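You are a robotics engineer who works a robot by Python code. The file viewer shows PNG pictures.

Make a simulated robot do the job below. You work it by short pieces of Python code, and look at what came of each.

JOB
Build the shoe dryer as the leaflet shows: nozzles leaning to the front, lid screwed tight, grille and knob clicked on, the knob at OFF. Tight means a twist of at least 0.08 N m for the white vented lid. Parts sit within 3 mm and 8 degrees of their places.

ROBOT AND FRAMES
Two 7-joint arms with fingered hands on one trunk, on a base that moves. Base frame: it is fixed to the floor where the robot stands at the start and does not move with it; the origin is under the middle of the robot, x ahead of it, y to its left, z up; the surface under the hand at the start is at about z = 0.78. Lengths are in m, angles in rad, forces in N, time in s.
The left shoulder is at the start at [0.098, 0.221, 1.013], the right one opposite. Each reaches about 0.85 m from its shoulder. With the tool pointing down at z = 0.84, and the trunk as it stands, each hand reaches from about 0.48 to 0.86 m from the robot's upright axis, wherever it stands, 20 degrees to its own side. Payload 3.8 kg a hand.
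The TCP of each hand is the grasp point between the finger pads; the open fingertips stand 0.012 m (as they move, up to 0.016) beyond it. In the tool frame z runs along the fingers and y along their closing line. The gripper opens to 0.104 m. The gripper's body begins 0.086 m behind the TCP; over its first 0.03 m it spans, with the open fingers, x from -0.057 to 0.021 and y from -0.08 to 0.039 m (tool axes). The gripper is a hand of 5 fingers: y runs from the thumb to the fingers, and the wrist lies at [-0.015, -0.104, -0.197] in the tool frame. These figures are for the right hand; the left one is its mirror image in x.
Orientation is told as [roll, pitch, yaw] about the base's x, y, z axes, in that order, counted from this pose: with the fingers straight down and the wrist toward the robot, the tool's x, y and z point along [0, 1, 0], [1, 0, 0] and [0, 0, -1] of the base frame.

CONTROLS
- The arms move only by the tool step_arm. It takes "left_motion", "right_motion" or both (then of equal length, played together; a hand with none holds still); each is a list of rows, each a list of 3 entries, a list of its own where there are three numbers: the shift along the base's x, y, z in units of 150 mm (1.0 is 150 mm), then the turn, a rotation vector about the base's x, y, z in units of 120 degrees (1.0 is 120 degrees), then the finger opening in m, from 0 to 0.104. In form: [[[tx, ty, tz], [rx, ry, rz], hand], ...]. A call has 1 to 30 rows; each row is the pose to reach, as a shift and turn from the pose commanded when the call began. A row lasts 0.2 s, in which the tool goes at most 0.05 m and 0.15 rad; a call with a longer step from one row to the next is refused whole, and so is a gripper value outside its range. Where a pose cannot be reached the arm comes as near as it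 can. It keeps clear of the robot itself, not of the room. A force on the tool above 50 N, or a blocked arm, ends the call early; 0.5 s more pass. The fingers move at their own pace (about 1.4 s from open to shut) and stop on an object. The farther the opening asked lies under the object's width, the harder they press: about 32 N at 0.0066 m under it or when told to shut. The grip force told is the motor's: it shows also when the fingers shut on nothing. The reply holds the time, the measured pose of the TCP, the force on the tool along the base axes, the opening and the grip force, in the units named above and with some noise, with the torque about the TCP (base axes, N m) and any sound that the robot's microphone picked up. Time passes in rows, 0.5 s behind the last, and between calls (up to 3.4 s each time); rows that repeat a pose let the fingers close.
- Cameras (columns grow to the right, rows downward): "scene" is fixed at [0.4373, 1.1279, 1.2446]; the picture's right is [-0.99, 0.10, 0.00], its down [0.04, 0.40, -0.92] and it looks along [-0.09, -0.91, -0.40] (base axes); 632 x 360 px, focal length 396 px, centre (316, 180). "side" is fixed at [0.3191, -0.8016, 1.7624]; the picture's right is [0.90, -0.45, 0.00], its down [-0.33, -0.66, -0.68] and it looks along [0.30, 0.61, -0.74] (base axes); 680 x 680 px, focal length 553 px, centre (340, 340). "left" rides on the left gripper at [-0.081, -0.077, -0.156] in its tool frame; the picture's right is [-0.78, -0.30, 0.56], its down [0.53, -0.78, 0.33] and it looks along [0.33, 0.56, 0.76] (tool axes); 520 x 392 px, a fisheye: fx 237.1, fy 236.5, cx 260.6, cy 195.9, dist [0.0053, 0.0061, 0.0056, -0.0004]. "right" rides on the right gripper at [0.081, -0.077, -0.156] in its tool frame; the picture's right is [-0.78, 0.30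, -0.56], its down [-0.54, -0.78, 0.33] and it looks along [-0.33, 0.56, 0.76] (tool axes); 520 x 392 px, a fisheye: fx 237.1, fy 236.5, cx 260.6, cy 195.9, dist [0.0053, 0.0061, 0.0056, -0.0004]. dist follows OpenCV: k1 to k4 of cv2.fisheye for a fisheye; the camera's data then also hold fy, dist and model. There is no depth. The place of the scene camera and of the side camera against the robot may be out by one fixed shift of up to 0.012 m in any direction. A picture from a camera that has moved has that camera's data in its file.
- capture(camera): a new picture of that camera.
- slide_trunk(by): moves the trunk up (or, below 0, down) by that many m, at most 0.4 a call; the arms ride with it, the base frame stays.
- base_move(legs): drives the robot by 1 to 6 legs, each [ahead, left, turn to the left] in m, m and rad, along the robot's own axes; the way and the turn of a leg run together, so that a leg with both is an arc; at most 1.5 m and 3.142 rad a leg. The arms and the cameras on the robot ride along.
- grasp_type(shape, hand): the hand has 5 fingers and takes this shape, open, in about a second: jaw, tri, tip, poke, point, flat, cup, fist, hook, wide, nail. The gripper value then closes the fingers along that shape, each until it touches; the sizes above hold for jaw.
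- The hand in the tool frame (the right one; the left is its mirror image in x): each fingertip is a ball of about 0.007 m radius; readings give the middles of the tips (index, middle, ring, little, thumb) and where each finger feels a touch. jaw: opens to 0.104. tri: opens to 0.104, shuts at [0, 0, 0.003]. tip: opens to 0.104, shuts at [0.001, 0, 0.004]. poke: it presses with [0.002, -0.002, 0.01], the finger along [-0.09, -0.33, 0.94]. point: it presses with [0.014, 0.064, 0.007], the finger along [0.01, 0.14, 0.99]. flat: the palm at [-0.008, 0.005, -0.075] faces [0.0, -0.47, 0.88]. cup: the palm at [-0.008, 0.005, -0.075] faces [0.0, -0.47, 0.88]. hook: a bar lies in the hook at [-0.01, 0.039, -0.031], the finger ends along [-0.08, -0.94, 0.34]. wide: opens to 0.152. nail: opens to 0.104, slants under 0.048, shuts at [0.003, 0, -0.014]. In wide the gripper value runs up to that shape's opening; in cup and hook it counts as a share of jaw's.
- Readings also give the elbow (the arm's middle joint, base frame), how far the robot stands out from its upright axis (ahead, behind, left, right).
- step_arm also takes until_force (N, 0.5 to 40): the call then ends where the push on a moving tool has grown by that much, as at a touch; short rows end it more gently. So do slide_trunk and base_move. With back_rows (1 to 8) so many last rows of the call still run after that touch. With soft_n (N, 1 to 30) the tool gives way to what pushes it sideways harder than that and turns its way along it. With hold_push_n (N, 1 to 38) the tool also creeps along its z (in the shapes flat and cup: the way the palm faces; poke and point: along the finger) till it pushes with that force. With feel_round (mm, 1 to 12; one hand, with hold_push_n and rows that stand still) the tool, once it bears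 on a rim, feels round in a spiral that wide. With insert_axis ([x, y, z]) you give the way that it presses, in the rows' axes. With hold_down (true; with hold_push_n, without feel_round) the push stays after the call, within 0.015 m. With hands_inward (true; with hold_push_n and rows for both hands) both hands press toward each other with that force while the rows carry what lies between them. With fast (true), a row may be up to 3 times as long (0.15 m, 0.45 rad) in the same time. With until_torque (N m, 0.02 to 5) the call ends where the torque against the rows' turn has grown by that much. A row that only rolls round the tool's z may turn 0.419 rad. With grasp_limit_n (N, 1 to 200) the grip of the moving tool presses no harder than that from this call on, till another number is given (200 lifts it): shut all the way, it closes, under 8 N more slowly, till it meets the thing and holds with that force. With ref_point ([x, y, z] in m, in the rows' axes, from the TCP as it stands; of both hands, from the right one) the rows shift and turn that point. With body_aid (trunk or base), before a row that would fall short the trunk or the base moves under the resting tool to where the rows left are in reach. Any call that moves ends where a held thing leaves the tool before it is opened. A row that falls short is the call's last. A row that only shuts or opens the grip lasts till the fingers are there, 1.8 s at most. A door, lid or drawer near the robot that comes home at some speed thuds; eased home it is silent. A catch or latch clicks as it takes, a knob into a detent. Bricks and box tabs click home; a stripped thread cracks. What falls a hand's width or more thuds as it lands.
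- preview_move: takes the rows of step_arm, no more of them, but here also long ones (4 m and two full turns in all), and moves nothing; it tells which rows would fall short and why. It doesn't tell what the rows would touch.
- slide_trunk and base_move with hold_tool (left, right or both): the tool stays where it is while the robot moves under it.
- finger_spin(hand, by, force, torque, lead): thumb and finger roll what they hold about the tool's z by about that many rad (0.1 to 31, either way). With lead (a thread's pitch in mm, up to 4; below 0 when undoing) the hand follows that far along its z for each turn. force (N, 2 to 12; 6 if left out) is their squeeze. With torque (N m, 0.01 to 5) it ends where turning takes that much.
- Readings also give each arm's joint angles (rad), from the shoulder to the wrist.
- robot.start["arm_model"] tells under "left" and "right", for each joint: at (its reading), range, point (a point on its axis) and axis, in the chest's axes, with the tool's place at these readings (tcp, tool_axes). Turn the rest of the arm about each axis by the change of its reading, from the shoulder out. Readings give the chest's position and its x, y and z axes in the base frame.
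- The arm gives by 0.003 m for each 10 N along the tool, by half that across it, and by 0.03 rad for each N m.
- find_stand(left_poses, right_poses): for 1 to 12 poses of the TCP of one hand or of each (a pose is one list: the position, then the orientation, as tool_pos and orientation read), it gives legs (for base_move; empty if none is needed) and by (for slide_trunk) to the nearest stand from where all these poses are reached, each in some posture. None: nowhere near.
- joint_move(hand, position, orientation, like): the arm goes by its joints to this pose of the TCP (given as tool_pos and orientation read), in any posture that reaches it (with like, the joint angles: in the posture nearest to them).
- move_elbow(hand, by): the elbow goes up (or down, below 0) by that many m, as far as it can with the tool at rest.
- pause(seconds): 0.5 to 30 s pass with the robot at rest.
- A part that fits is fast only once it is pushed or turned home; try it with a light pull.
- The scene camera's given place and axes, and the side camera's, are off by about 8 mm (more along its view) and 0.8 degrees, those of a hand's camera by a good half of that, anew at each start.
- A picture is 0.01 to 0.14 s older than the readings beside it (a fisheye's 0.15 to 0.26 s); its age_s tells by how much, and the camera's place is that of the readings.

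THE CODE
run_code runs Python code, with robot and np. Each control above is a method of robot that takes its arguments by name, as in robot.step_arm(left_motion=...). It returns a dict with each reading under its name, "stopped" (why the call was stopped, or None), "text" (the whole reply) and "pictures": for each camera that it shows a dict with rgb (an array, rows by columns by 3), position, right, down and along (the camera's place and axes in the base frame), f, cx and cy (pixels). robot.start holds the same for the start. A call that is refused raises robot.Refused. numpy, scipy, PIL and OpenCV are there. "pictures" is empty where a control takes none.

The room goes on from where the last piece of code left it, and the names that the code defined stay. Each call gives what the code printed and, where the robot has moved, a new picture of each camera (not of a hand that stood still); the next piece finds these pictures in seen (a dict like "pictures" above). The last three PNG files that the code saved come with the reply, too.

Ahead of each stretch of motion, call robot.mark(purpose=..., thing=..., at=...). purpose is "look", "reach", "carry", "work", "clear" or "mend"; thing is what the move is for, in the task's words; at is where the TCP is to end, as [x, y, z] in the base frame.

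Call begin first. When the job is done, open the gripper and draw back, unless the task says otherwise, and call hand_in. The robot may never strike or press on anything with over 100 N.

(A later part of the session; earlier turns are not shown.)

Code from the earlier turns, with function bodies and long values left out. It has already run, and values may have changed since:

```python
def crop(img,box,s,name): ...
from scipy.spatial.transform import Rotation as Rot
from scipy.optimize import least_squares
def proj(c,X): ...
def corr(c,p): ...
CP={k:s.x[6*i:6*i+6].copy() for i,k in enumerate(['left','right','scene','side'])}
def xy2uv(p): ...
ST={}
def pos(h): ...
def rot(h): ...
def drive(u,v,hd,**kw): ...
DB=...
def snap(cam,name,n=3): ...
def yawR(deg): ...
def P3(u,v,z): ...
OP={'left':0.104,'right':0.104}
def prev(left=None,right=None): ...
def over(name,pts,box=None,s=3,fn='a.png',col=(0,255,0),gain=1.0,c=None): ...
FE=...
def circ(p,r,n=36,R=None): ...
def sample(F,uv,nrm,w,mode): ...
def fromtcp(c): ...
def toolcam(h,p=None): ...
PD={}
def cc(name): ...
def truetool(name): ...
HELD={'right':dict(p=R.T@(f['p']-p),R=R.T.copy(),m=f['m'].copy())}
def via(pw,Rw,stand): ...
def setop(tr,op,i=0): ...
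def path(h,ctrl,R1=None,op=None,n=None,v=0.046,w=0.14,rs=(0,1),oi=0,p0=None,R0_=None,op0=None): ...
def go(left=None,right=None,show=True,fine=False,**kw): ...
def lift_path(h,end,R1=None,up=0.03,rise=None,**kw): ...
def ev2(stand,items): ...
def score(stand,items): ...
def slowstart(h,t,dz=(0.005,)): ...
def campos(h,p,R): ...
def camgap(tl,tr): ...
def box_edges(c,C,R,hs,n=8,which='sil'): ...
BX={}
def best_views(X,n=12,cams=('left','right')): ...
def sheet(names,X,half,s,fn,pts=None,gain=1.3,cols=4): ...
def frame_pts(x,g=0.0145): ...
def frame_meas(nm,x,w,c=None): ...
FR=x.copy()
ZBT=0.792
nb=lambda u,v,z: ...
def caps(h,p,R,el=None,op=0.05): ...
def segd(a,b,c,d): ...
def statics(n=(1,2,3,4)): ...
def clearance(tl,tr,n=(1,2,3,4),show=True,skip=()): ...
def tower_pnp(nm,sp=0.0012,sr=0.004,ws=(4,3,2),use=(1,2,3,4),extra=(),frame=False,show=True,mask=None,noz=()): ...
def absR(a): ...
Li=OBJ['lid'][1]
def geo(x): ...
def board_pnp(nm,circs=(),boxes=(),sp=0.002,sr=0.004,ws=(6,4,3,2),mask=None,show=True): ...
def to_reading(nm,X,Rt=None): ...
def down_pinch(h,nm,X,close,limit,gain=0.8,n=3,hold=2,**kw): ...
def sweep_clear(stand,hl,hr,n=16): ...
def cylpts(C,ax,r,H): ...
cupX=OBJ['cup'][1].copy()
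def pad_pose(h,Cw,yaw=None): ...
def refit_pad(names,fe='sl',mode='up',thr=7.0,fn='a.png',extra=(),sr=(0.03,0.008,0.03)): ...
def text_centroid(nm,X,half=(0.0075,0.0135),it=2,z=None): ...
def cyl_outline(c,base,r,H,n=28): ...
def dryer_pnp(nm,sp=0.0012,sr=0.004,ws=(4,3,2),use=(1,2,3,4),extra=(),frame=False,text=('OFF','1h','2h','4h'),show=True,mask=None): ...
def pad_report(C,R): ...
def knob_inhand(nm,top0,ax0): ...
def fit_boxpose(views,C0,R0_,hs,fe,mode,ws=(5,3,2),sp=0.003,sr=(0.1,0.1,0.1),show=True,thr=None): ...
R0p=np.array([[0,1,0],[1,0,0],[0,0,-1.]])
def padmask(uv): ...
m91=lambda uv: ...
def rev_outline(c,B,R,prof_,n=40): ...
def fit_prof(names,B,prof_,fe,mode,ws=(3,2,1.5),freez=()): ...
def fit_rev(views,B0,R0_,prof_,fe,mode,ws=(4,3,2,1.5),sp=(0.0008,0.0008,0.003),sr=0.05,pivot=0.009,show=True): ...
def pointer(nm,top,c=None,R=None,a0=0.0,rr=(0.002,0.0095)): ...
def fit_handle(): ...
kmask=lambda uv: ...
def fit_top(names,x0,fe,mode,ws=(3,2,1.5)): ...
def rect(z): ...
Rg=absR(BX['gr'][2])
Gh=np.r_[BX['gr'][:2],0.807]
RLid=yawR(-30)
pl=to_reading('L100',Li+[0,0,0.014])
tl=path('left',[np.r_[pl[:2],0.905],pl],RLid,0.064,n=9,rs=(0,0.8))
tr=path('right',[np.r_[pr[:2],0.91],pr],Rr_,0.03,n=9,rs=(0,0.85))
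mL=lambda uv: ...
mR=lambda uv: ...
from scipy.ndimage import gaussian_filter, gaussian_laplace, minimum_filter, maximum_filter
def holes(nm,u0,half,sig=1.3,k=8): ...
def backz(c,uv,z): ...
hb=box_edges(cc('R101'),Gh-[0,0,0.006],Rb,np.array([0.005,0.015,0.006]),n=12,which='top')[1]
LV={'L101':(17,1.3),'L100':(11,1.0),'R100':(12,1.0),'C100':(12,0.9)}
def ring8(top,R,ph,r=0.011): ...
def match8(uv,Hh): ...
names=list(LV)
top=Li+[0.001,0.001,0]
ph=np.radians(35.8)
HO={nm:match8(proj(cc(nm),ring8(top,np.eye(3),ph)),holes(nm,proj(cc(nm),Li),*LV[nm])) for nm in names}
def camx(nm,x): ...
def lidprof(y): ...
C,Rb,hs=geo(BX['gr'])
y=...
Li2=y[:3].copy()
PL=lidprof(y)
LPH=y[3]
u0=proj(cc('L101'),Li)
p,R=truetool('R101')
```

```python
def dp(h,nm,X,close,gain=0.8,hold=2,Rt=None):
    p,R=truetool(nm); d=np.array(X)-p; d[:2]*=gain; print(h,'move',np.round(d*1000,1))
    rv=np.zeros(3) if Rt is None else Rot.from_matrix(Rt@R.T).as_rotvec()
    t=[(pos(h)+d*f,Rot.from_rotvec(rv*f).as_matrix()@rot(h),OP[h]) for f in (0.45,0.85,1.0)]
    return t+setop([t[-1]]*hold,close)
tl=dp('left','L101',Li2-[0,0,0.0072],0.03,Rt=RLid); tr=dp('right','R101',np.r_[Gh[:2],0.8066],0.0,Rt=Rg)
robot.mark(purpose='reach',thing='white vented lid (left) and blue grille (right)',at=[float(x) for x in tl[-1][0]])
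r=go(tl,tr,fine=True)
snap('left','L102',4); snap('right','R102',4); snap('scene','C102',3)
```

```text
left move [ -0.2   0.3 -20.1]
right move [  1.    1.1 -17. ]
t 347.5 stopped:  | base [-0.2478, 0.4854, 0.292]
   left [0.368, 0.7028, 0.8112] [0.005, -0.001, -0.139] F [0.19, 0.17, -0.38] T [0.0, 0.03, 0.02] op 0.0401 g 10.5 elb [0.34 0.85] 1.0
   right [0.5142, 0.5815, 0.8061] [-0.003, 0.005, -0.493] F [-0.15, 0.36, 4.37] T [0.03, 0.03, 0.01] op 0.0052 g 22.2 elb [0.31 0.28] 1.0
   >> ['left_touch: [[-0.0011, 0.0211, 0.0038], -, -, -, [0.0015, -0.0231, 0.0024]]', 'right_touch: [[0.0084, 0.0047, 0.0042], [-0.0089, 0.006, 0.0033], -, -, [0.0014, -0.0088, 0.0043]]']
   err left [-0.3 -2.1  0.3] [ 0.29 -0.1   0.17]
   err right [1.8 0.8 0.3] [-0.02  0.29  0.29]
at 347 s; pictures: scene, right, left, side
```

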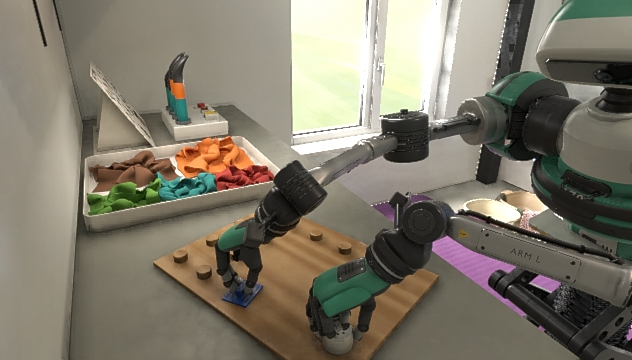

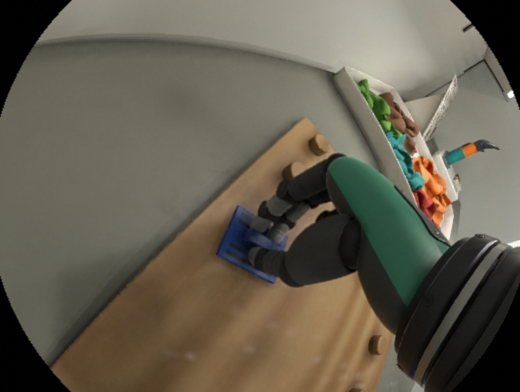

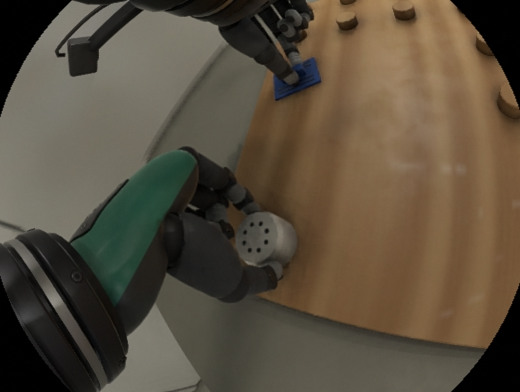

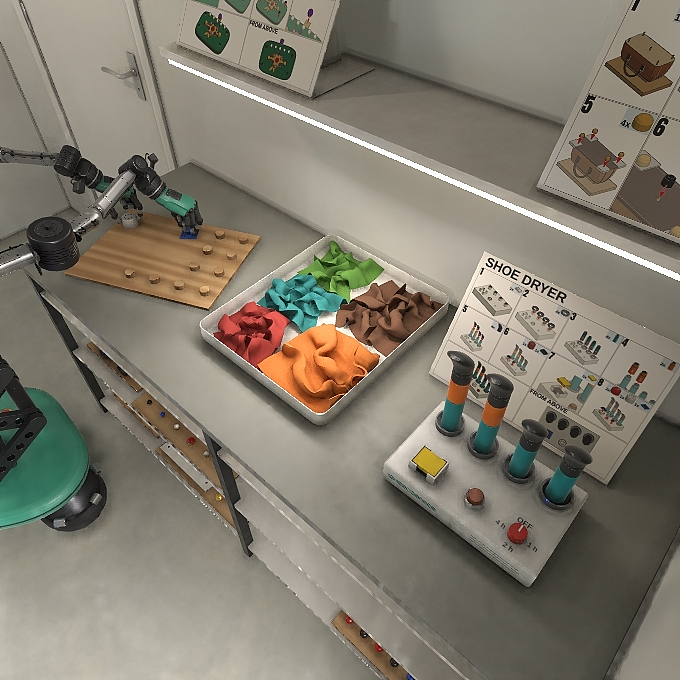

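```python
print(xy2uv(cupX),xy2uv(FR[:2]))
RGf=absR(FR[2])
for SD3 in [(-0.07,-0.43,-22),(-0.07,-0.46,-20),(-0.06,-0.48,-15)]:
    ev2(SD3,[('Lpre','left',P3(0.44,-0.715,0.925),yawR(-35)),('lid','left',cupX+[0,0,0.015],yawR(-30)),('lid-55','left',cupX+[0,0,0.015],yawR(-60)),('Rwait','right',P3(0.34,-0.90,0.93),yawR(-25)),('Rwait2','right',P3(0.40,-0.93,0.93),yawR(-20)),('gr','right',np.r_[FR[:2],0.873],RGf),('Laway','left',P3(0.44,-0.42,0.93),yawR(-25))])
    hl=via(P3(0.44,-0.715,0.925),yawR(-35),SD3); hr=via(P3(0.34,-0.90,0.93),yawR(-25),SD3)
    print(np.round(xy2uv(hl[0]),3),np.round(xy2uv(hr[0]),3)); sweep_clear(SD3,(*hl,0.04),(*hr,0.01))
```

```text
[ 0.5009 -0.7334] [ 0.5007 -0.6338]
stand (-0.07, -0.43, -22)
 Lpre   left  err 0.000 margin 0.61 elbow uv [ 0.39 -0.32] z 1.08 q [ 2.11  0.29 -1.51  1.62  1.21 -1.4   1.14]
 lid    left  err 0.000 margin 0.61 elbow uv [ 0.39 -0.34] z 1.03 q [ 1.94  0.21 -1.5   1.4   1.04 -1.34  1.09]
 lid-55 left  err 0.000 margin 0.69 elbow uv [ 0.39 -0.32] z 1.00 q [ 1.82  0.29 -1.34  1.38  1.2  -1.17  0.43]
 Rwait  right err 0.000 margin 0.47 elbow uv [-0.06 -0.97] z 1.03 q [ 1.99  1.29 -1.33  2.04 -1.86  1.41 -2.33]
 Rwait2 right err 0.000 margin 0.47 elbow uv [-0.02 -0.96] z 1.04 q [ 2.03  1.13 -1.42  1.76 -1.82  1.3  -2.53]
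 gr     right err 0.000 margin 0.79 elbow uv [ 0.15 -0.87] z 1.06 q [ 2.08  0.46 -1.63  1.67 -1.9   1.15 -2.21]
 Laway  left  err 0.000 margin 0.14 elbow uv [ 0.31 -0.05] z 1.03 q [ 1.98  1.29 -1.25  2.37  1.34 -1.51  1.02]
[0.521 0.419] [0.479 0.213]
sweep clearance (np.float64(0.07133426628405323), np.float64(0.87), 'left', 'fing2', 'tower1')
stand (-0.07, -0.46, -20)
 Lpre   left  err 0.000 margin 0.61 elbow uv [ 0.38 -0.32] z 1.08 q [ 2.11  0.34 -1.5   1.69  1.22 -1.4   1.13]
 lid    left  err 0.000 margin 0.66 elbow uv [ 0.39 -0.34] z 1.03 q [ 1.94  0.26 -1.5   1.48  1.05 -1.34  1.09]
 lid-55 left  err 0.000 margin 0.74 elbow uv [ 0.39 -0.32] z 1.00 q [ 1.81  0.34 -1.34  1.45  1.22 -1.17  0.42]
 Rwait  right err 0.000 margin 0.38 elbow uv [-0.05 -1.  ] z 1.03 q [ 1.99  1.31 -1.32  2.13 -1.87  1.45 -2.24]
 Rwait2 right err 0.000 margin 0.56 elbow uv [-0.01 -0.99] z 1.04 q [ 2.02  1.17 -1.4   1.86 -1.85  1.34 -2.44]
 gr     right err 0.000 margin 0.81 elbow uv [ 0.17 -0.89] z 1.07 q [ 2.09  0.44 -1.64  1.7  -1.92  1.18 -2.13]
 Laway  left  err 0.000 margin 0.13 elbow uv [ 0.28 -0.06] z 1.03 q [ 1.92  1.34 -1.18  2.38  1.36 -1.48  0.95]
[0.508 0.428] [0.46  0.223]
sweep clearance (np.float64(0.07444295371330605), np.float64(0.89), 'left', 'body', 'noz1+1')
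stand (-0.06, -0.48, -15)
 Lpre   left  err 0.000 margin 0.63 elbow uv [ 0.38 -0.32] z 1.08 q [ 2.11  0.27 -1.5   1.7   1.23 -1.38  1.12]
 lid    left  err 0.000 margin 0.59 elbow uv [ 0.38 -0.34] z 1.03 q [ 1.94  0.19 -1.51  1.48  1.06 -1.32  1.08]
 lid-55 left  err 0.000 margin 0.67 elbow uv [ 0.39 -0.32] z 1.00 q [ 1.82  0.27 -1.36  1.45  1.24 -1.16  0.41]
 Rwait  right err 0.000 margin 0.26 elbow uv [-0.04 -1.01] z 1.02 q [ 1.84  1.47 -1.14  2.26 -1.85  1.5  -2.2 ]
 Rwait2 right err 0.000 margin 0.51 elbow uv [ 0.   -1.01] z 1.03 q [ 1.95  1.33 -1.3   2.   -1.86  1.4  -2.39]
 gr     right err 0.000 margin 0.68 elbow uv [ 0.2  -0.91] z 1.07 q [ 2.1   0.55 -1.64  1.83 -1.95  1.24 -2.04]
 Laway  left  err 0.000 margin 0.14 elbow uv [ 0.27 -0.06] z 1.03 q [ 1.95  1.28 -1.22  2.37  1.37 -1.45  0.92]
[0.483 0.398] [0.417 0.198]
sweep clearance (np.float64(0.07897920727565538), np.float64(0.91), 'left', 'knuck', 'noz1+1')
at 347 s; pictures: none, as the robot has not moved
```

```python
SD3=(-0.07,-0.425,-22)
Lpre=(P3(0.46,-0.715,0.925),yawR(-32)); Rwait=(P3(0.39,-0.91,0.93),yawR(-22))
hl=via(*Lpre,SD3); hr=via(*Rwait,SD3)
print(np.round(xy2uv(hl[0]),3),np.round(xy2uv(hr[0]),3)); sweep_clear(SD3,(*hl,0.04),(*hr,0.01))
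ev2(SD3,[('Lpre','left',*Lpre),('Rwait','right',*Rwait),('Laway','left',P3(0.49,-0.43,0.93),yawR(-30))])
for yw in(-20,-32,-60):
    A=caps('left',cupX+[0,0,0.015],yawR(yw),P3(0.39,-0.34,1.03),0.05); B_=caps('right',*Rwait,P3(-0.02,-0.96,1.04),0.01)
    print(yw,min((segd(x[0],x[1],y[0],y[1])-x[2]-y[2],i,j) for i,x in A.items() for j,y in B_.items()),min((segd(x[0],x[1],y[0],y[1])-x[2]-y[2],i,j) for i,x in A.items() for j,y in statics().items()))
tr=slowstart('right',lift_path('right',hr[0],hr[1],up=0.03,rs=(0.15,1),p0=None),(0.004,)) if False else None
def lift2(h,end,R1,n=None,first=0.005,rs=(0.15,1),up=0.03,rise=None):
    p0=pos(h)+[0,0,first]; rise=max(end[2]-p0[2],0.08) if rise is None else rise
    return [(p0,rot(h),OP[h])]+path(h,[p0+[0,0,up],p0+[0,0,rise],end],R1,n=n,rs=rs,p0=p0)
tr=lift2('right',*hr); tl=lift2('left',*hl,n=len(tr)-1)
for a,b in zip(tl,tr): print(np.round(xy2uv(a[0]),3),round(a[0][2],3),'|',np.round(xy2uv(b[0]),3),round(b[0][2],3),np.round(np.degrees(Rot.from_matrix(b[1]@yawR(0).T).as_rotvec()[2]),1))
clearance(tl,tr); print(camgap(tl,tr)); prev(tl,tr)
```

```text
[0.541 0.42 ] [0.531 0.213]
sweep clearance (np.float64(0.05076447075935947), np.float64(0.87), 'left', 'fing2', 'tower1')
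stand (-0.07, -0.425, -22)
 Lpre   left  err 0.000 margin 0.60 elbow uv [ 0.39 -0.32] z 1.08 q [ 2.1   0.26 -1.51  1.53  1.2  -1.4   1.13]
 Rwait  right err 0.000 margin 0.56 elbow uv [-0.02 -0.96] z 1.04 q [ 2.03  1.15 -1.42  1.83 -1.85  1.33 -2.44]
 Laway  left  err 0.000 margin 0.33 elbow uv [ 0.32 -0.06] z 1.03 q [ 1.94  1.21 -1.26  2.18  1.32 -1.42  0.84]
-20 (np.float64(0.031133826935839177), 'cam', 'cam') (np.float64(0.031191899805218054), 'fing2', 'tower3')
-32 (np.float64(0.03802916667899579), 'cam', 'cam') (np.float64(0.03427095853542228), 'fing2', 'tower3')
-60 (np.float64(0.08379853656705279), 'cam', 'cam') (np.float64(0.035442762982062156), 'knuck', 'tower3')
[0.602 0.516] 0.816 | [0.693 0.349] 0.811 -50.0
[0.602 0.516] 0.823 | [0.693 0.349] 0.821 -50.0
[0.602 0.516] 0.842 | [0.693 0.349] 0.85 -50.0
[0.602 0.516] 0.871 | [0.692 0.348] 0.893 -43.6
[0.6   0.513] 0.898 | [0.665 0.326] 0.915 -36.0
[0.588 0.494] 0.914 | [0.633 0.298] 0.923 -28.5
[0.573 0.47 ] 0.921 | [0.6   0.271] 0.927 -20.9
[0.56  0.449] 0.924 | [0.572 0.247] 0.929 -14.3
[0.551 0.435] 0.925 | [0.551 0.23 ] 0.93 -9.7
[0.545 0.425] 0.925 | [0.539 0.219] 0.93 -6.8
[0.542 0.421] 0.925 | [0.533 0.214] 0.93 -5.3
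[0.541 0.42 ] 0.925 | [0.531 0.213] 0.93 -5.0
clear arms 0.015 (11, 'cam', 'cam') [55, 57, 60, 60, 63, 58, 49, 28, 19, 15, 14, 14]
clear left 0.94 (11, 'cam', 'noz1+1') [1059, 1059, 1058, 1053, 1045, 1022, 995, 972, 955, 945, 940, 939]
clear right 0.741 (11, 'knuck', 'noz1+1') [879, 879, 879, 879, 853, 823, 795, 771, 755, 746, 741, 740]
[0.213 0.213 0.213 0.199 0.16  0.126 0.097 0.076 0.067 0.064 0.063 0.063]
preview 12 every row is in reach
left fingertips at the last pose, as now bent (base frame): [[0.372, 0.593, 0.921], [0.342, 0.6, 0.979], [0.337, 0.615, 0.987], [0.335, 0.626, 0.993], [0.318, 0.588, 0.922]]
right fingertips at the last pose, as now bent (base frame): [[0.421, 0.405, 0.924], [0.425, 0.388, 0.924], [0.415, 0.368, 0.986], [0.417, 0.357, 0.992], [0.403, 0.391, 0.925]]
at 347 s; pictures: scene, side
```

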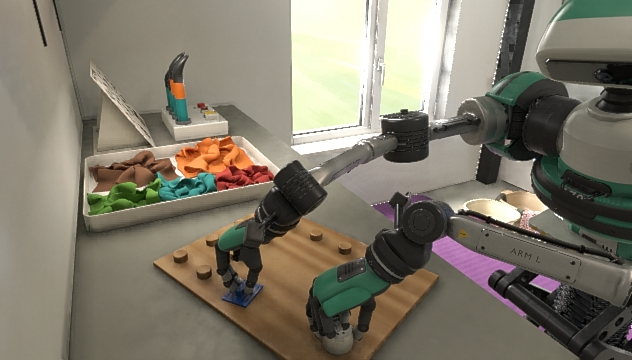

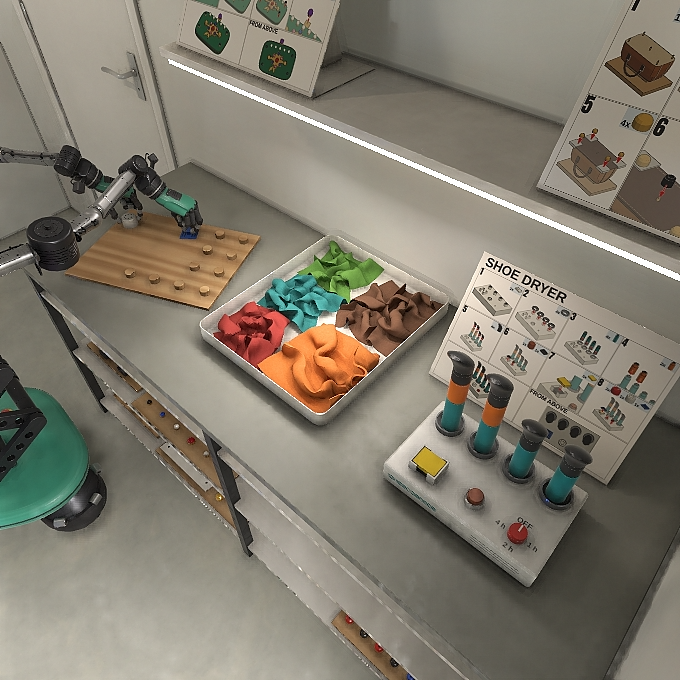

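```python
def gap(pl,Rl,pr,Rr,ell=P3(0.39,-0.34,1.03),elr=P3(-0.02,-0.96,1.04)):
    A=caps('left',pl,Rl,ell,0.05); B_=caps('right',pr,Rr,elr,0.01); return min(segd(x[0],x[1],y[0],y[1])-x[2]-y[2] for x in A.values() for y in B_.values())
Lpre=(P3(0.465,-0.685,0.925),yawR(-38))
for u,v,z,yw in[(0.39,-0.94,0.93,-22),(0.42,-0.95,0.93,-22),(0.36,-0.92,0.93,-18),(0.39,-0.93,0.91,-15),(0.42,-0.96,0.92,-18),(0.45,-0.97,0.92,-22),(0.40,-0.95,0.96,-20)]:
    Rw_=(P3(u,v,z),yawR(yw)); mg,q,el=score(SD3,[('r','right',*Rw_)])[0]
    print(u,v,z,yw,'gap pre %.3f lid %.3f %.3f'%(gap(*Lpre,*Rw_),gap(cupX+[0,0,0.015],yawR(-38),*Rw_),gap(cupX+[0,0,0.015],yawR(-20),*Rw_)),'margin %.2f'%mg,np.round(xy2uv(el),3),np.round(q,2))
crop(DB['S100']['rgb'],(400,330,680,680),3,'a.png')
```

```text
0.39 -0.94 0.93 -22 gap pre 0.087 lid 0.068 0.045 margin 0.47 [-0.026 -0.958] [ 2.02  1.17 -1.41  1.76 -1.83  1.31 -2.53]
0.42 -0.95 0.93 -22 gap pre 0.099 lid 0.072 0.043 margin 0.44 [ 0.001 -0.954] [ 2.05  1.07 -1.45  1.62 -1.82  1.28 -2.57]
0.36 -0.92 0.93 -18 gap pre 0.077 lid 0.072 0.061 margin 0.45 [-0.053 -0.961] [ 1.97  1.26 -1.33  1.9  -1.8   1.32 -2.55]
0.39 -0.93 0.91 -15 gap pre 0.085 lid 0.061 0.039 margin 0.36 [-0.032 -0.96 ] [ 1.96  1.19 -1.39  1.78 -1.79  1.24 -2.64]
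0.42 -0.96 0.92 -18 gap pre 0.110 lid 0.079 0.049 margin 0.32 [-0.003 -0.955] [ 2.01  1.09 -1.44  1.59 -1.78  1.23 -2.68]
0.45 -0.97 0.92 -22 gap pre 0.123 lid 0.086 0.054 margin 0.36 [ 0.026 -0.947] [ 2.05  0.98 -1.5   1.45 -1.81  1.22 -2.64]
0.4 -0.95 0.96 -20 gap pre 0.104 lid 0.093 0.071 margin 0.38 [-0.012 -0.955] [ 2.08  1.11 -1.4   1.65 -1.77  1.34 -2.63]
at 347 s; pictures: a.png
```

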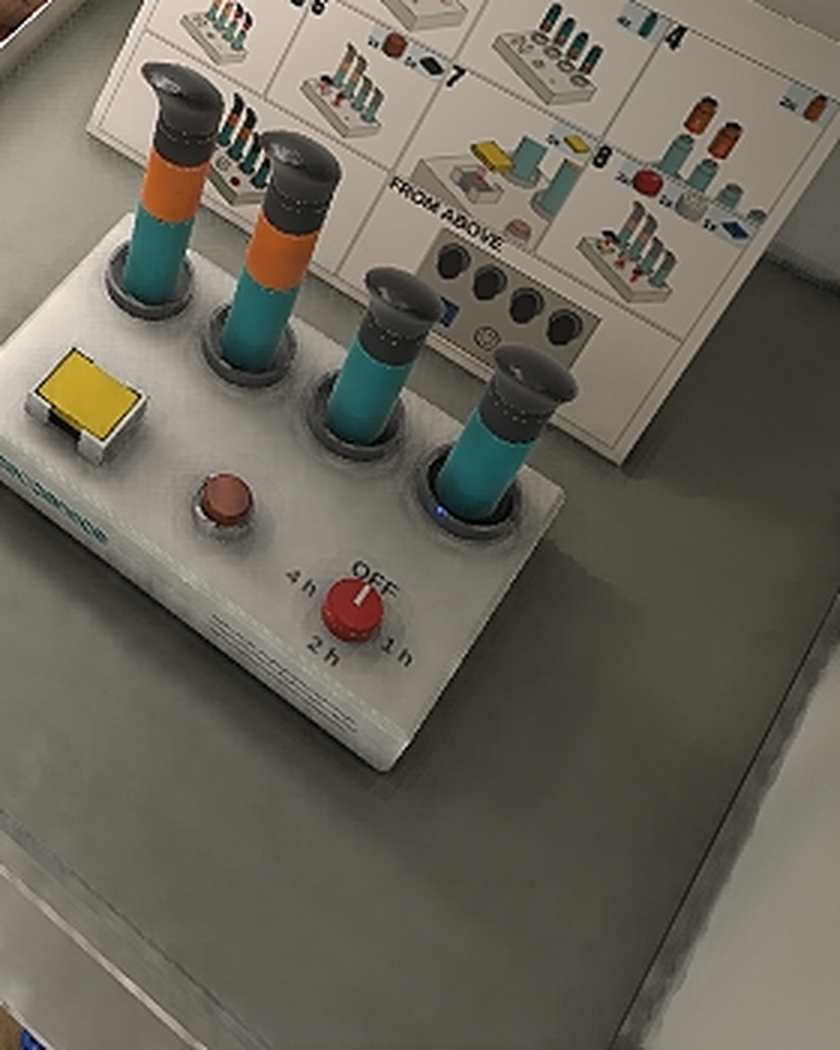

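```python
print([np.round(xy2uv(least_squares(lambda x:proj(cc('S100'),np.r_[x,0.78])-u,[0.7,-0.8]).x),3) for u in np.array([[604,678],[680,530]])])
print([ (n,np.round(DB[n]['rgb'][501,547])) for n in DB if n[0]=='S'][-8:])
Rwait=(P3(0.385,-0.935,0.945),yawR(-20))
hl=via(*Lpre,SD3); hr=via(*Rwait,SD3)
print(np.round(xy2uv(hl[0]),3),np.round(xy2uv(hr[0]),3)); sweep_clear(SD3,(*hl,0.04),(*hr,0.01))
tr=lift2('right',*hr); tl=lift2('left',*hl,n=len(tr)-1)
for a,b in zip(tl,tr): print(np.round(xy2uv(a[0]),3),round(a[0][2],3),'|',np.round(xy2uv(b[0]),3),round(b[0][2],3),np.round(np.degrees(Rot.from_matrix(b[1]@yawR(0).T).as_rotvec()[2]),1))
clearance(tl,tr); print(camgap(tl,tr)); prev(tl,tr)
```

```text
[array([ 0.413, -1.036]), array([ 0.732, -1.039])]
[('S74', array([10., 26., 60.], dtype=float32)), ('S76', array([11., 27., 61.], dtype=float32)), ('S81', array([ 5., 23., 57.], dtype=float32)), ('S84', array([ 7., 24., 59.], dtype=float32)), ('S86', array([23., 34., 66.], dtype=float32)), ('S92', array([27., 39., 74.], dtype=float32)), ('S95', array([17., 29., 22.], dtype=float32)), ('S100', array([21., 32., 65.], dtype=float32))]
[0.537 0.45 ] [0.534 0.188]
sweep clearance (np.float64(0.05373284538581906), np.float64(0.94), 'left', 'body', 'noz1+1')
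[0.602 0.516] 0.816 | [0.693 0.349] 0.811 -50.0
[0.602 0.516] 0.821 | [0.693 0.349] 0.82 -50.0
[0.602 0.516] 0.836 | [0.693 0.349] 0.846 -50.0
[0.602 0.516] 0.859 | [0.693 0.349] 0.889 -45.1
[0.602 0.516] 0.883 | [0.677 0.333] 0.921 -38.0
[0.598 0.511] 0.904 | [0.649 0.304] 0.934 -30.8
[0.584 0.497] 0.916 | [0.619 0.274] 0.94 -23.6
[0.568 0.481] 0.922 | [0.589 0.244] 0.943 -16.4
[0.555 0.468] 0.924 | [0.566 0.22 ] 0.944 -10.9
[0.546 0.459] 0.925 | [0.55  0.204] 0.945 -6.9
[0.541 0.453] 0.925 | [0.54  0.194] 0.945 -4.5
[0.538 0.451] 0.925 | [0.535 0.189] 0.945 -3.3
[0.537 0.45 ] 0.925 | [0.534 0.188] 0.945 -3.0
clear arms 0.056 (0, 'body', 'wrist') [55, 57, 61, 64, 74, 82, 83, 74, 75, 79, 83, 85, 86]
clear left 0.982 (12, 'cam', 'noz1+1') [1059, 1059, 1059, 1056, 1053, 1046, 1030, 1013, 1000, 991, 985, 982, 982]
clear right 0.715 (12, 'knuck', 'noz1+1') [879, 879, 879, 879, 861, 829, 797, 767, 745, 729, 720, 716, 715]
[0.213 0.213 0.213 0.205 0.178 0.148 0.13  0.121 0.122 0.126 0.131 0.133 0.133]
preview 13 every row is in reach
left fingertips at the last pose, as now bent (base frame): [[0.357, 0.617, 0.921], [0.328, 0.627, 0.979], [0.325, 0.642, 0.987], [0.324, 0.654, 0.993], [0.303, 0.617, 0.922]]
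right fingertips at the last pose, as now bent (base frame): [[0.433, 0.383, 0.939], [0.437, 0.366, 0.939], [0.427, 0.345, 1.001], [0.43, 0.335, 1.007], [0.415, 0.367, 0.94]]
at 347 s; pictures: scene, side
```

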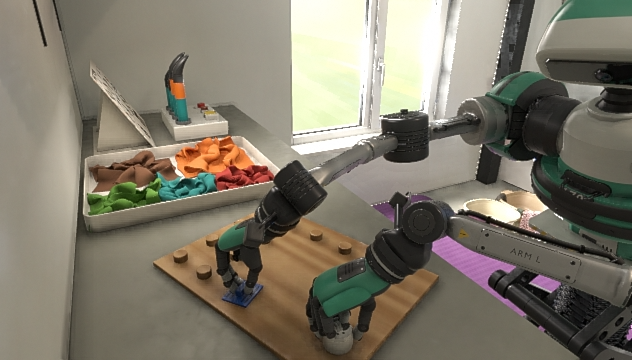

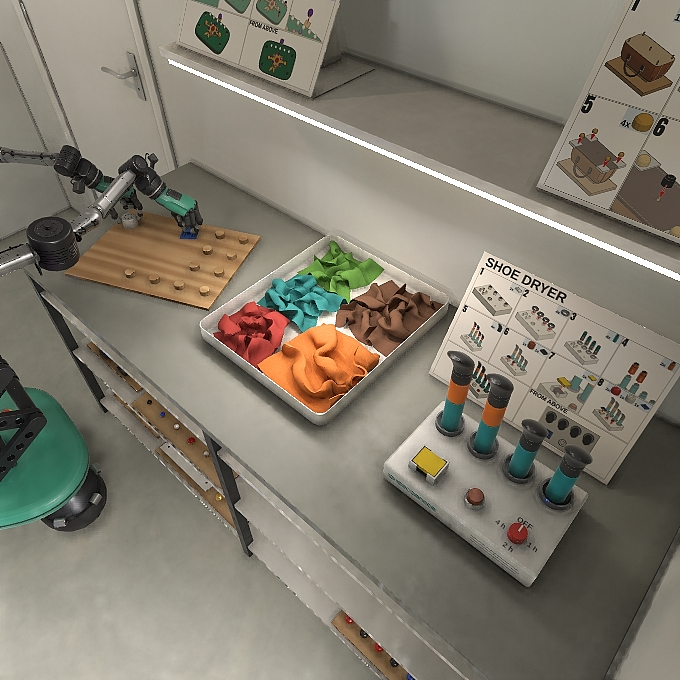

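```python
robot.mark(purpose='carry',thing='white vented lid (left) and blue grille (right)',at=[float(x) for x in hl[0]])
r=go(tl,tr)
snap('left','L103',4); snap('right','R103',4); snap('scene','C103',3)
for nm,X,fn in(('L103',pos('left'),'a.png'),('R103',pos('right')-[0,0,0.01],'b.png')):
    u0=proj(cc(nm),X); over(nm,[],(u0[0]-55,u0[1]-55,u0[0]+55,u0[1]+55),7,fn,gain=1.4)
```

```text
t 350.5 stopped:  | base [-0.2478, 0.4854, 0.292]
   left [0.3337, 0.6172, 0.9246] [-0.002, 0.004, 0.015] F [-0.1, -0.5, -0.1] T [0.01, 0.03, -0.01] op 0.0387 g 9.9 elb [0.35 0.81] 1.06
   right [0.4262, 0.372, 0.9449] [-0.002, -0.003, 0.324] F [-0.4, 0.4, -0.1] T [-0.02, -0.01, 0.04] op 0.0039 g 21.9 elb [0.15 0.05] 1.02
   >> ['left_touch: [[-0.0007, 0.021, 0.0043], -, -, -, [-0.0001, -0.0229, 0.0037]]', 'right_touch: [[0.0095, 0.0044, 0.003], [-0.0093, 0.0049, 0.0031], -, -, [-0.0004, -0.0072, 0.003]]']
   err left [ 1.5 -0.1 -0.4] [-0.12  0.23  0.13]
   err right [-0.  -0.2 -0.1] [-0.05 -0.2  -0.17]
at 351 s; pictures: scene, right, left, side, a.png, b.png
```

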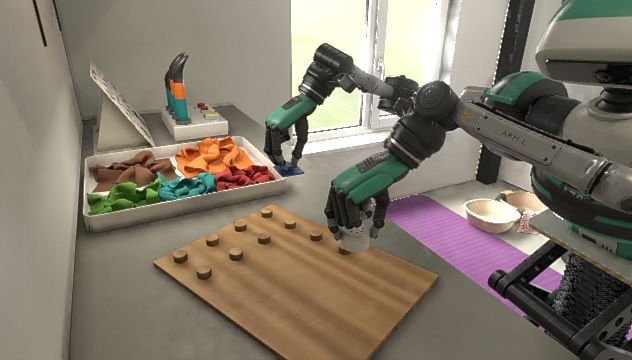

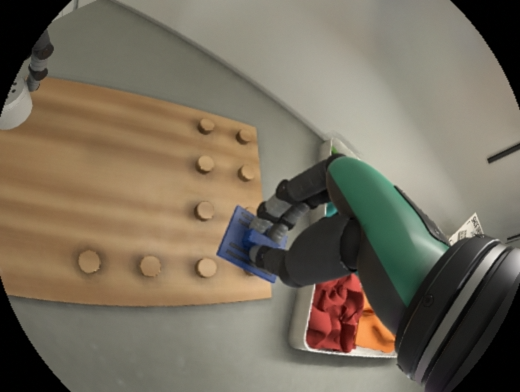

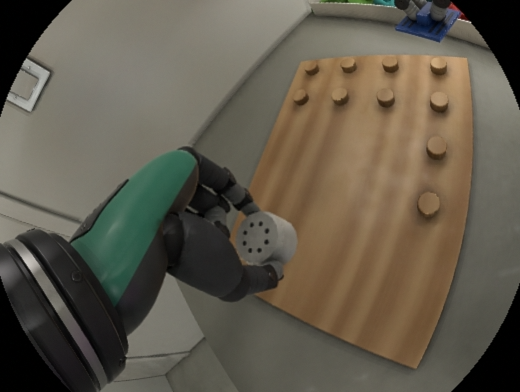

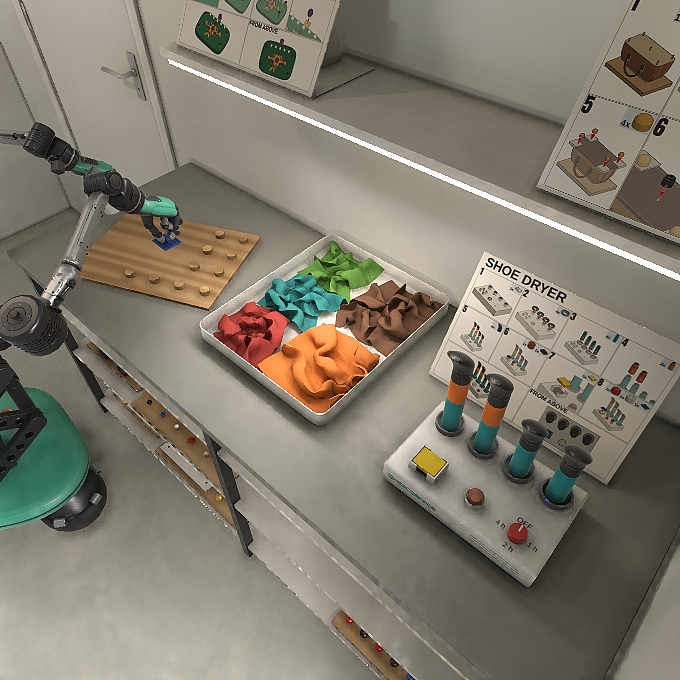

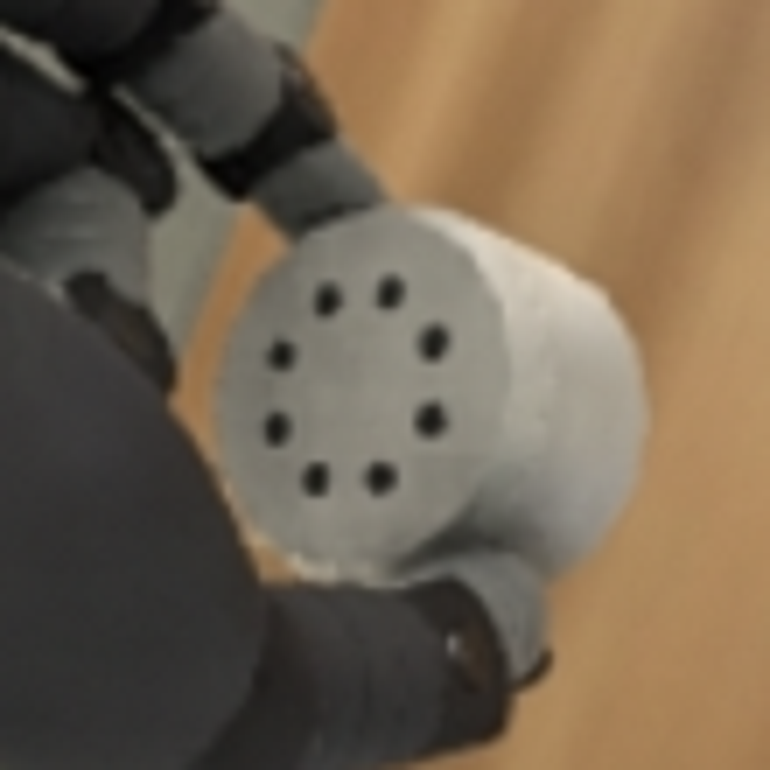

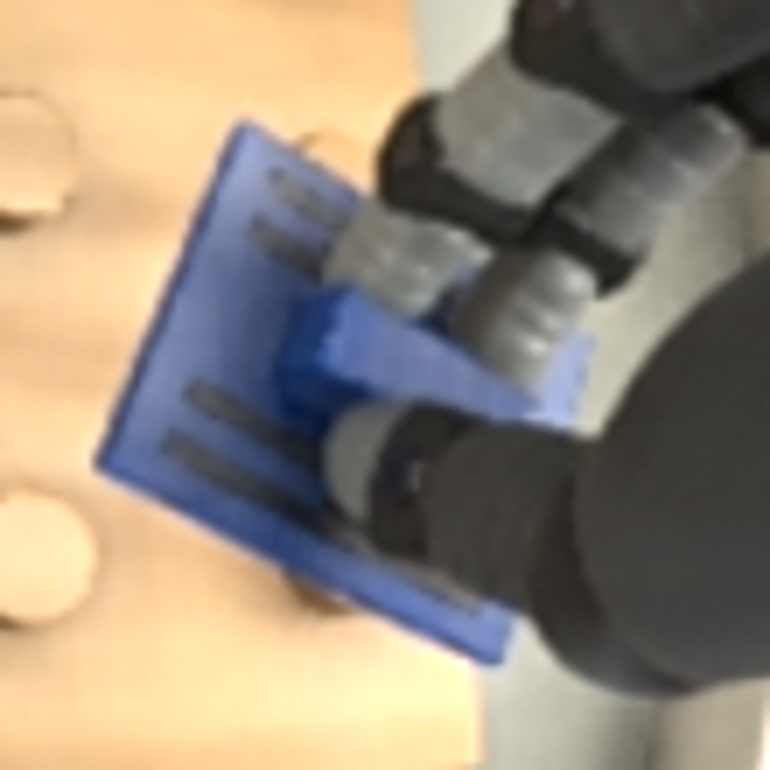

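```python
LH=Li2[2]-ZBT; print(LH,PL)
def lid_fit(nm,top0,R0_,ph0=None,c=None,others=(),sr=0.06,sp=0.003,show=True,mask=None,half=22,sig=1.4):
    """top centre, axes, hole phase of the lid in the frame of camera c"""
    c=toolcam('left') if c is None else c
    Hh=holes(nm,proj(c,top0),half,sig)
    if ph0 is None: ph0=min(np.radians(np.arange(0,45,2)),key=lambda a:np.sum(np.min(np.linalg.norm((proj(c,ring8(top0,R0_,a))-proj(c,top0))[:,None]-(Hh[None,:,:2]-Hh[:,:2].mean(0)),axis=2),1)))
    uv=proj(c,ring8(top0,R0_,ph0)); Hm=match8(uv-uv.mean(0)+Hh[:,:2].mean(0),Hh)
    pose=lambda x:(top0+R0_@x[:3],R0_@Rot.from_rotvec([x[3],x[4],0]).as_matrix())
    x=np.r_[0,0,0,0,0,ph0]; V_=[(nm,c,mask,True)]+list(others); sh=np.zeros((len(V_),2))
    for w in(0,3,2,1.5):
        D_=[]
        for k,v in enumerate(V_):
            if w==0: break
            T_,R_=pose(x); uv,nr=rev_outline(v[1],T_-LH*R_[:,2],R_,PL,n=60); uv=uv+sh[k]*1000; F_=DB[v[0]]['rgb'][...,2]; d,st=sample(F_,uv,nr,w,'abs'); ok=st>0.25*np.percentile(st,70)
            if v[2] is not None: ok&=v[2](uv)
            D_.append((uv+d[:,None]*nr,nr,ok))
        def f(y):
            T_,R_=pose(y); S_=y[6:].reshape(-1,2)*1000
            return np.concatenate([(proj(c,ring8(T_,R_,y[5]))-Hm).ravel()/0.12]+[np.sum((rev_outline(v[1],T_-LH*R_[:,2],R_,PL,n=60)[0]+S_[k]-d[0])*d[1],1)[d[2]]/0.7 for k,(v,d) in enumerate(zip(V_,D_))]+[y[:3]/sp,y[3:5]/sr,(S_/np.where([v[3] for v in V_],0.02,0.7)[:,None]).ravel()])
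        jac=lambda y:np.stack([(f(y+e)-f(y-e))/2e-5 for e in np.eye(len(y))*1e-5],1)
        s=least_squares(f,np.r_[x,sh.ravel()],jac=jac,x_scale=0.001,loss='soft_l1',f_scale=0.8); x=s.x[:6]; sh=s.x[6:].reshape(-1,2)
    T_,R_=pose(x)
    if show: Cv=np.linalg.inv(s.jac.T@s.jac); print(nm,'top',np.round(T_*1000,1),'axis',np.round(np.degrees(R_[:2,2]),1),'phase %.1f'%np.degrees(x[5]),'hole rms %.2f'%(np.std(s.fun[:16])*0.12),'sd',np.round(np.sqrt(np.diag(Cv))[:5]*[1e3,1e3,1e3,57,57],1))
    return T_,R_,x[5],[d[0][d[2]] for d in D_]
Rflip=np.diag([1.,-1,-1])
mlid=lambda uv:(uv[:,0]>268)&(uv[:,1]<256)
for nm in('L102','L103'):
    T_,R_,ph_,pts=lid_fit(nm,np.array([0,0,-0.007]),Rflip,mask=mlid)
c=toolcam('left'); u0=proj(c,T_)
over('L103',[rev_outline(c,T_-LH*R_[:,2],R_,PL,n=80)[0],proj(c,ring8(T_,R_,ph_)),pts[0]],(u0[0]-45,u0[1]-50,u0[0]+65,u0[1]+60),7,'a.png',gain=1.4)
p,R=truetool('L103'); cs=cc('C103'); u0=proj(cs,p)
over('C103',[rev_outline(cs,p+R@(T_-LH*R_[:,2]),R@R_,PL,n=80)[0]],(u0[0]-35,u0[1]-35,u0[0]+35,u0[1]+35),11,'b.png',gain=1.1)
print(R0p)
_,Rb,hsg=geo(BX['gr']); cr=toolcam('right')
mgr=lambda uv:((uv[:,0]<250)|((uv[:,1]>272)&(uv[:,0]<276)))
for nm in('R102','R103'):
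    Cg,Rgp,pts=fit_boxpose([(nm,cr,mgr,True)],np.array([0,0,0.0135]),R0p,hsg,'blu','up',sp=(0.002,0.002,0.001),sr=(0.04,0.04,0.05))
    print(np.round(Cg*1000,1))
u0=proj(cr,Cg)
over('R103',[box_edges(cr,Cg,Rgp,hsg,n=12)[1],pts[0]],(u0[0]-55,u0[1]-55,u0[0]+55,u0[1]+55),7,'c.png',gain=1.2)
```

```text
0.027321654706057075 [(np.float64(0.021536545514764877), 0), (np.float64(0.021536545514764877), np.float64(0.0245375665480204)), (np.float64(0.018752457356728203), np.float64(0.027321654706057075))]
L102 top [-0.3 -1.2 -7.8] axis [0.8 0.2] phase 41.4 hole rms 0.07 sd [0.3 0.2 0.5 0.5 0.4]
L103 top [-0.3 -1.4 -7.5] axis [ 1.2 -0.6] phase 42.6 hole rms 0.12 sd [0.3 0.3 0.6 0.5 0.4]
[[ 0.  1.  0.]
 [ 1.  0.  0.]
 [ 0.  0. -1.]]
n [31] med 0.12 dC [-1.   0.  -0.8] drot [-0.2 -0.7 -0.3] sd [0.7 0.7 1.5 1.3 1.4 0.6] bias [-0.37]
[ 0.  -1.  14.3]
n [30] med 0.09 dC [-0.8  0.3 -0.6] drot [-0.1  1.2  0.4] sd [0.6 0.7 1.3 1.5 1.5 0.5] bias [-0.51]
[ 0.3 -0.8 14.1]
at 351 s; pictures: a.png, b.png, c.png
```

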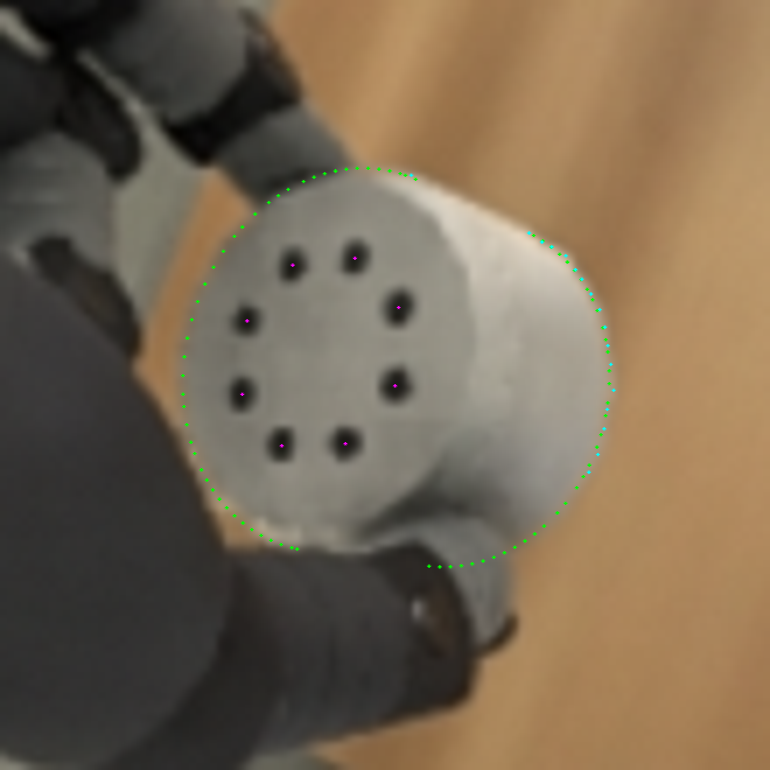

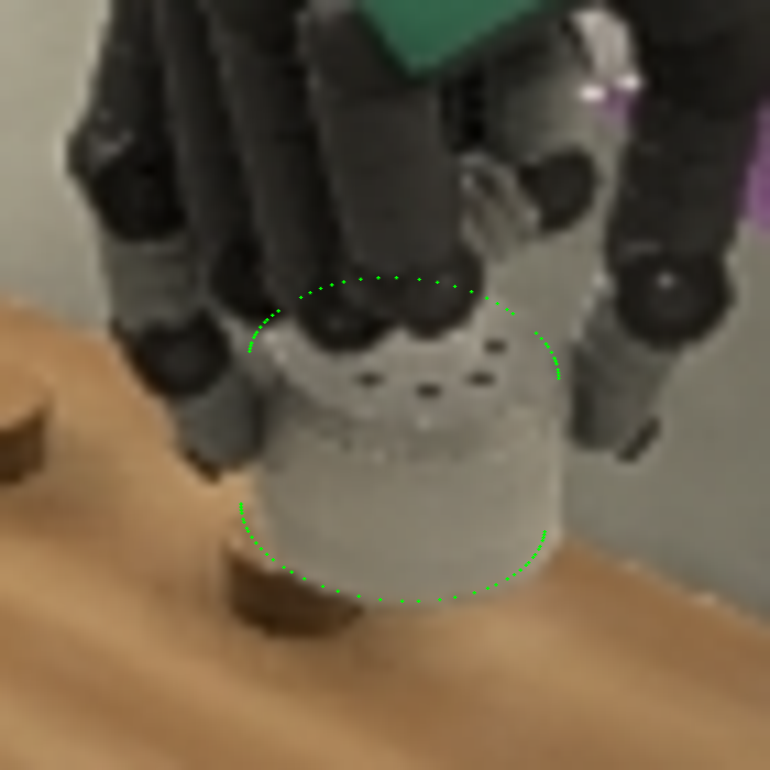

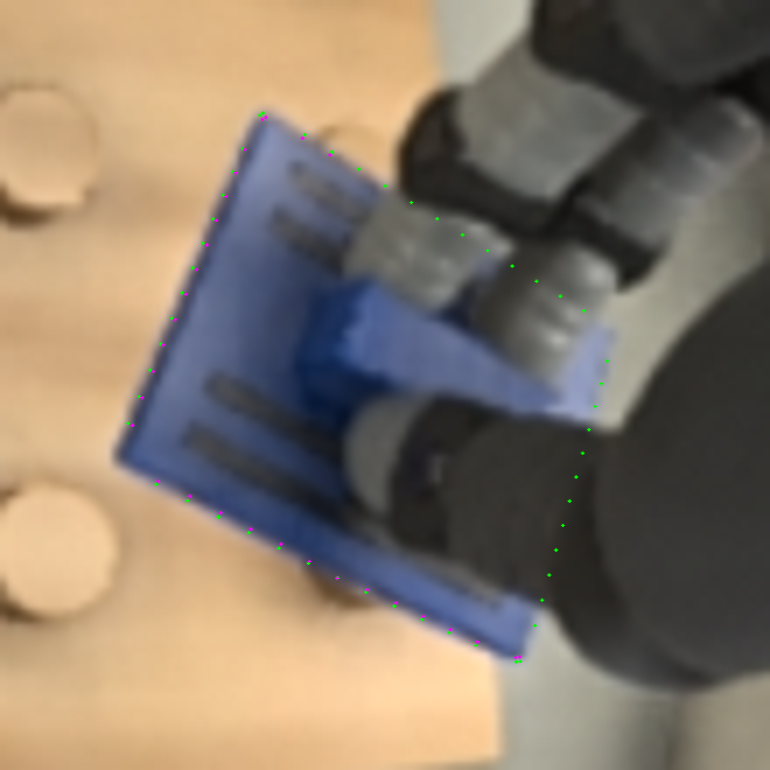

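```python
HELD['left']=dict(p=T_-LH*R_[:,2],R=R_,top=T_,kind='lid',ph=ph_)
HELD['right']=dict(p=np.array([0.0001,-0.001,0.0138]),R=Rgp,kind='grille')
SD3=(-0.07,-0.415,-22)
sweep_clear(SD3,(pos('left'),rot('left'),0.04),(pos('right'),rot('right'),0.01))
robot.mark(purpose='carry',thing='white vented lid (left) and blue grille (right)',at=[float(x) for x in P3(0.465,-0.675,0.925)])
r=drive(*SD3)
print(xy2uv(pos('left')),xy2uv(pos('right')),xy2uv(ST['right_elbow']))
snap('left','L104',4); snap('right','R104',4); snap('side','S104',3)
```

```text
sweep clearance (np.float64(0.05388064461500923), np.float64(0.94), 'left', 'body', 'noz1+1')
leg [ 0.2053 -0.9392] -0.29597243543875246 goal [ 0.0889 -0.4114] -0.003972435438752475
t 355.8 stopped:  | base [0.0804, -0.4116, -0.012]
   left [0.6722, -0.4502, 0.9241] [-0.002, 0.007, -0.283] F [-0.8, 0.2, -1.1] T [0.01, -0.01, 0.0] op 0.0387 g 10.4 elb [ 0.38 -0.27] 1.06
   right [0.6908, -0.7142, 0.9451] [-0.002, -0.003, 0.025] F [0.1, -0.8, 1.0] T [0.01, 0.03, 0.0] op 0.0045 g 21.8 elb [-0.03 -0.94] 1.02
   >> ['left_touch: [[-0.0009, 0.0215, 0.0048], -, -, -, [0.0004, -0.0235, 0.0025]]', 'right_touch: [[0.0091, 0.0056, 0.0037], [-0.0091, 0.0053, 0.0046], -, -, [0.0013, -0.0065, 0.0027]]']
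[ 0.4573 -0.6674] [ 0.3766 -0.9195] [-0.0284 -0.9407]
at 356 s; pictures: scene, right, left, side
```

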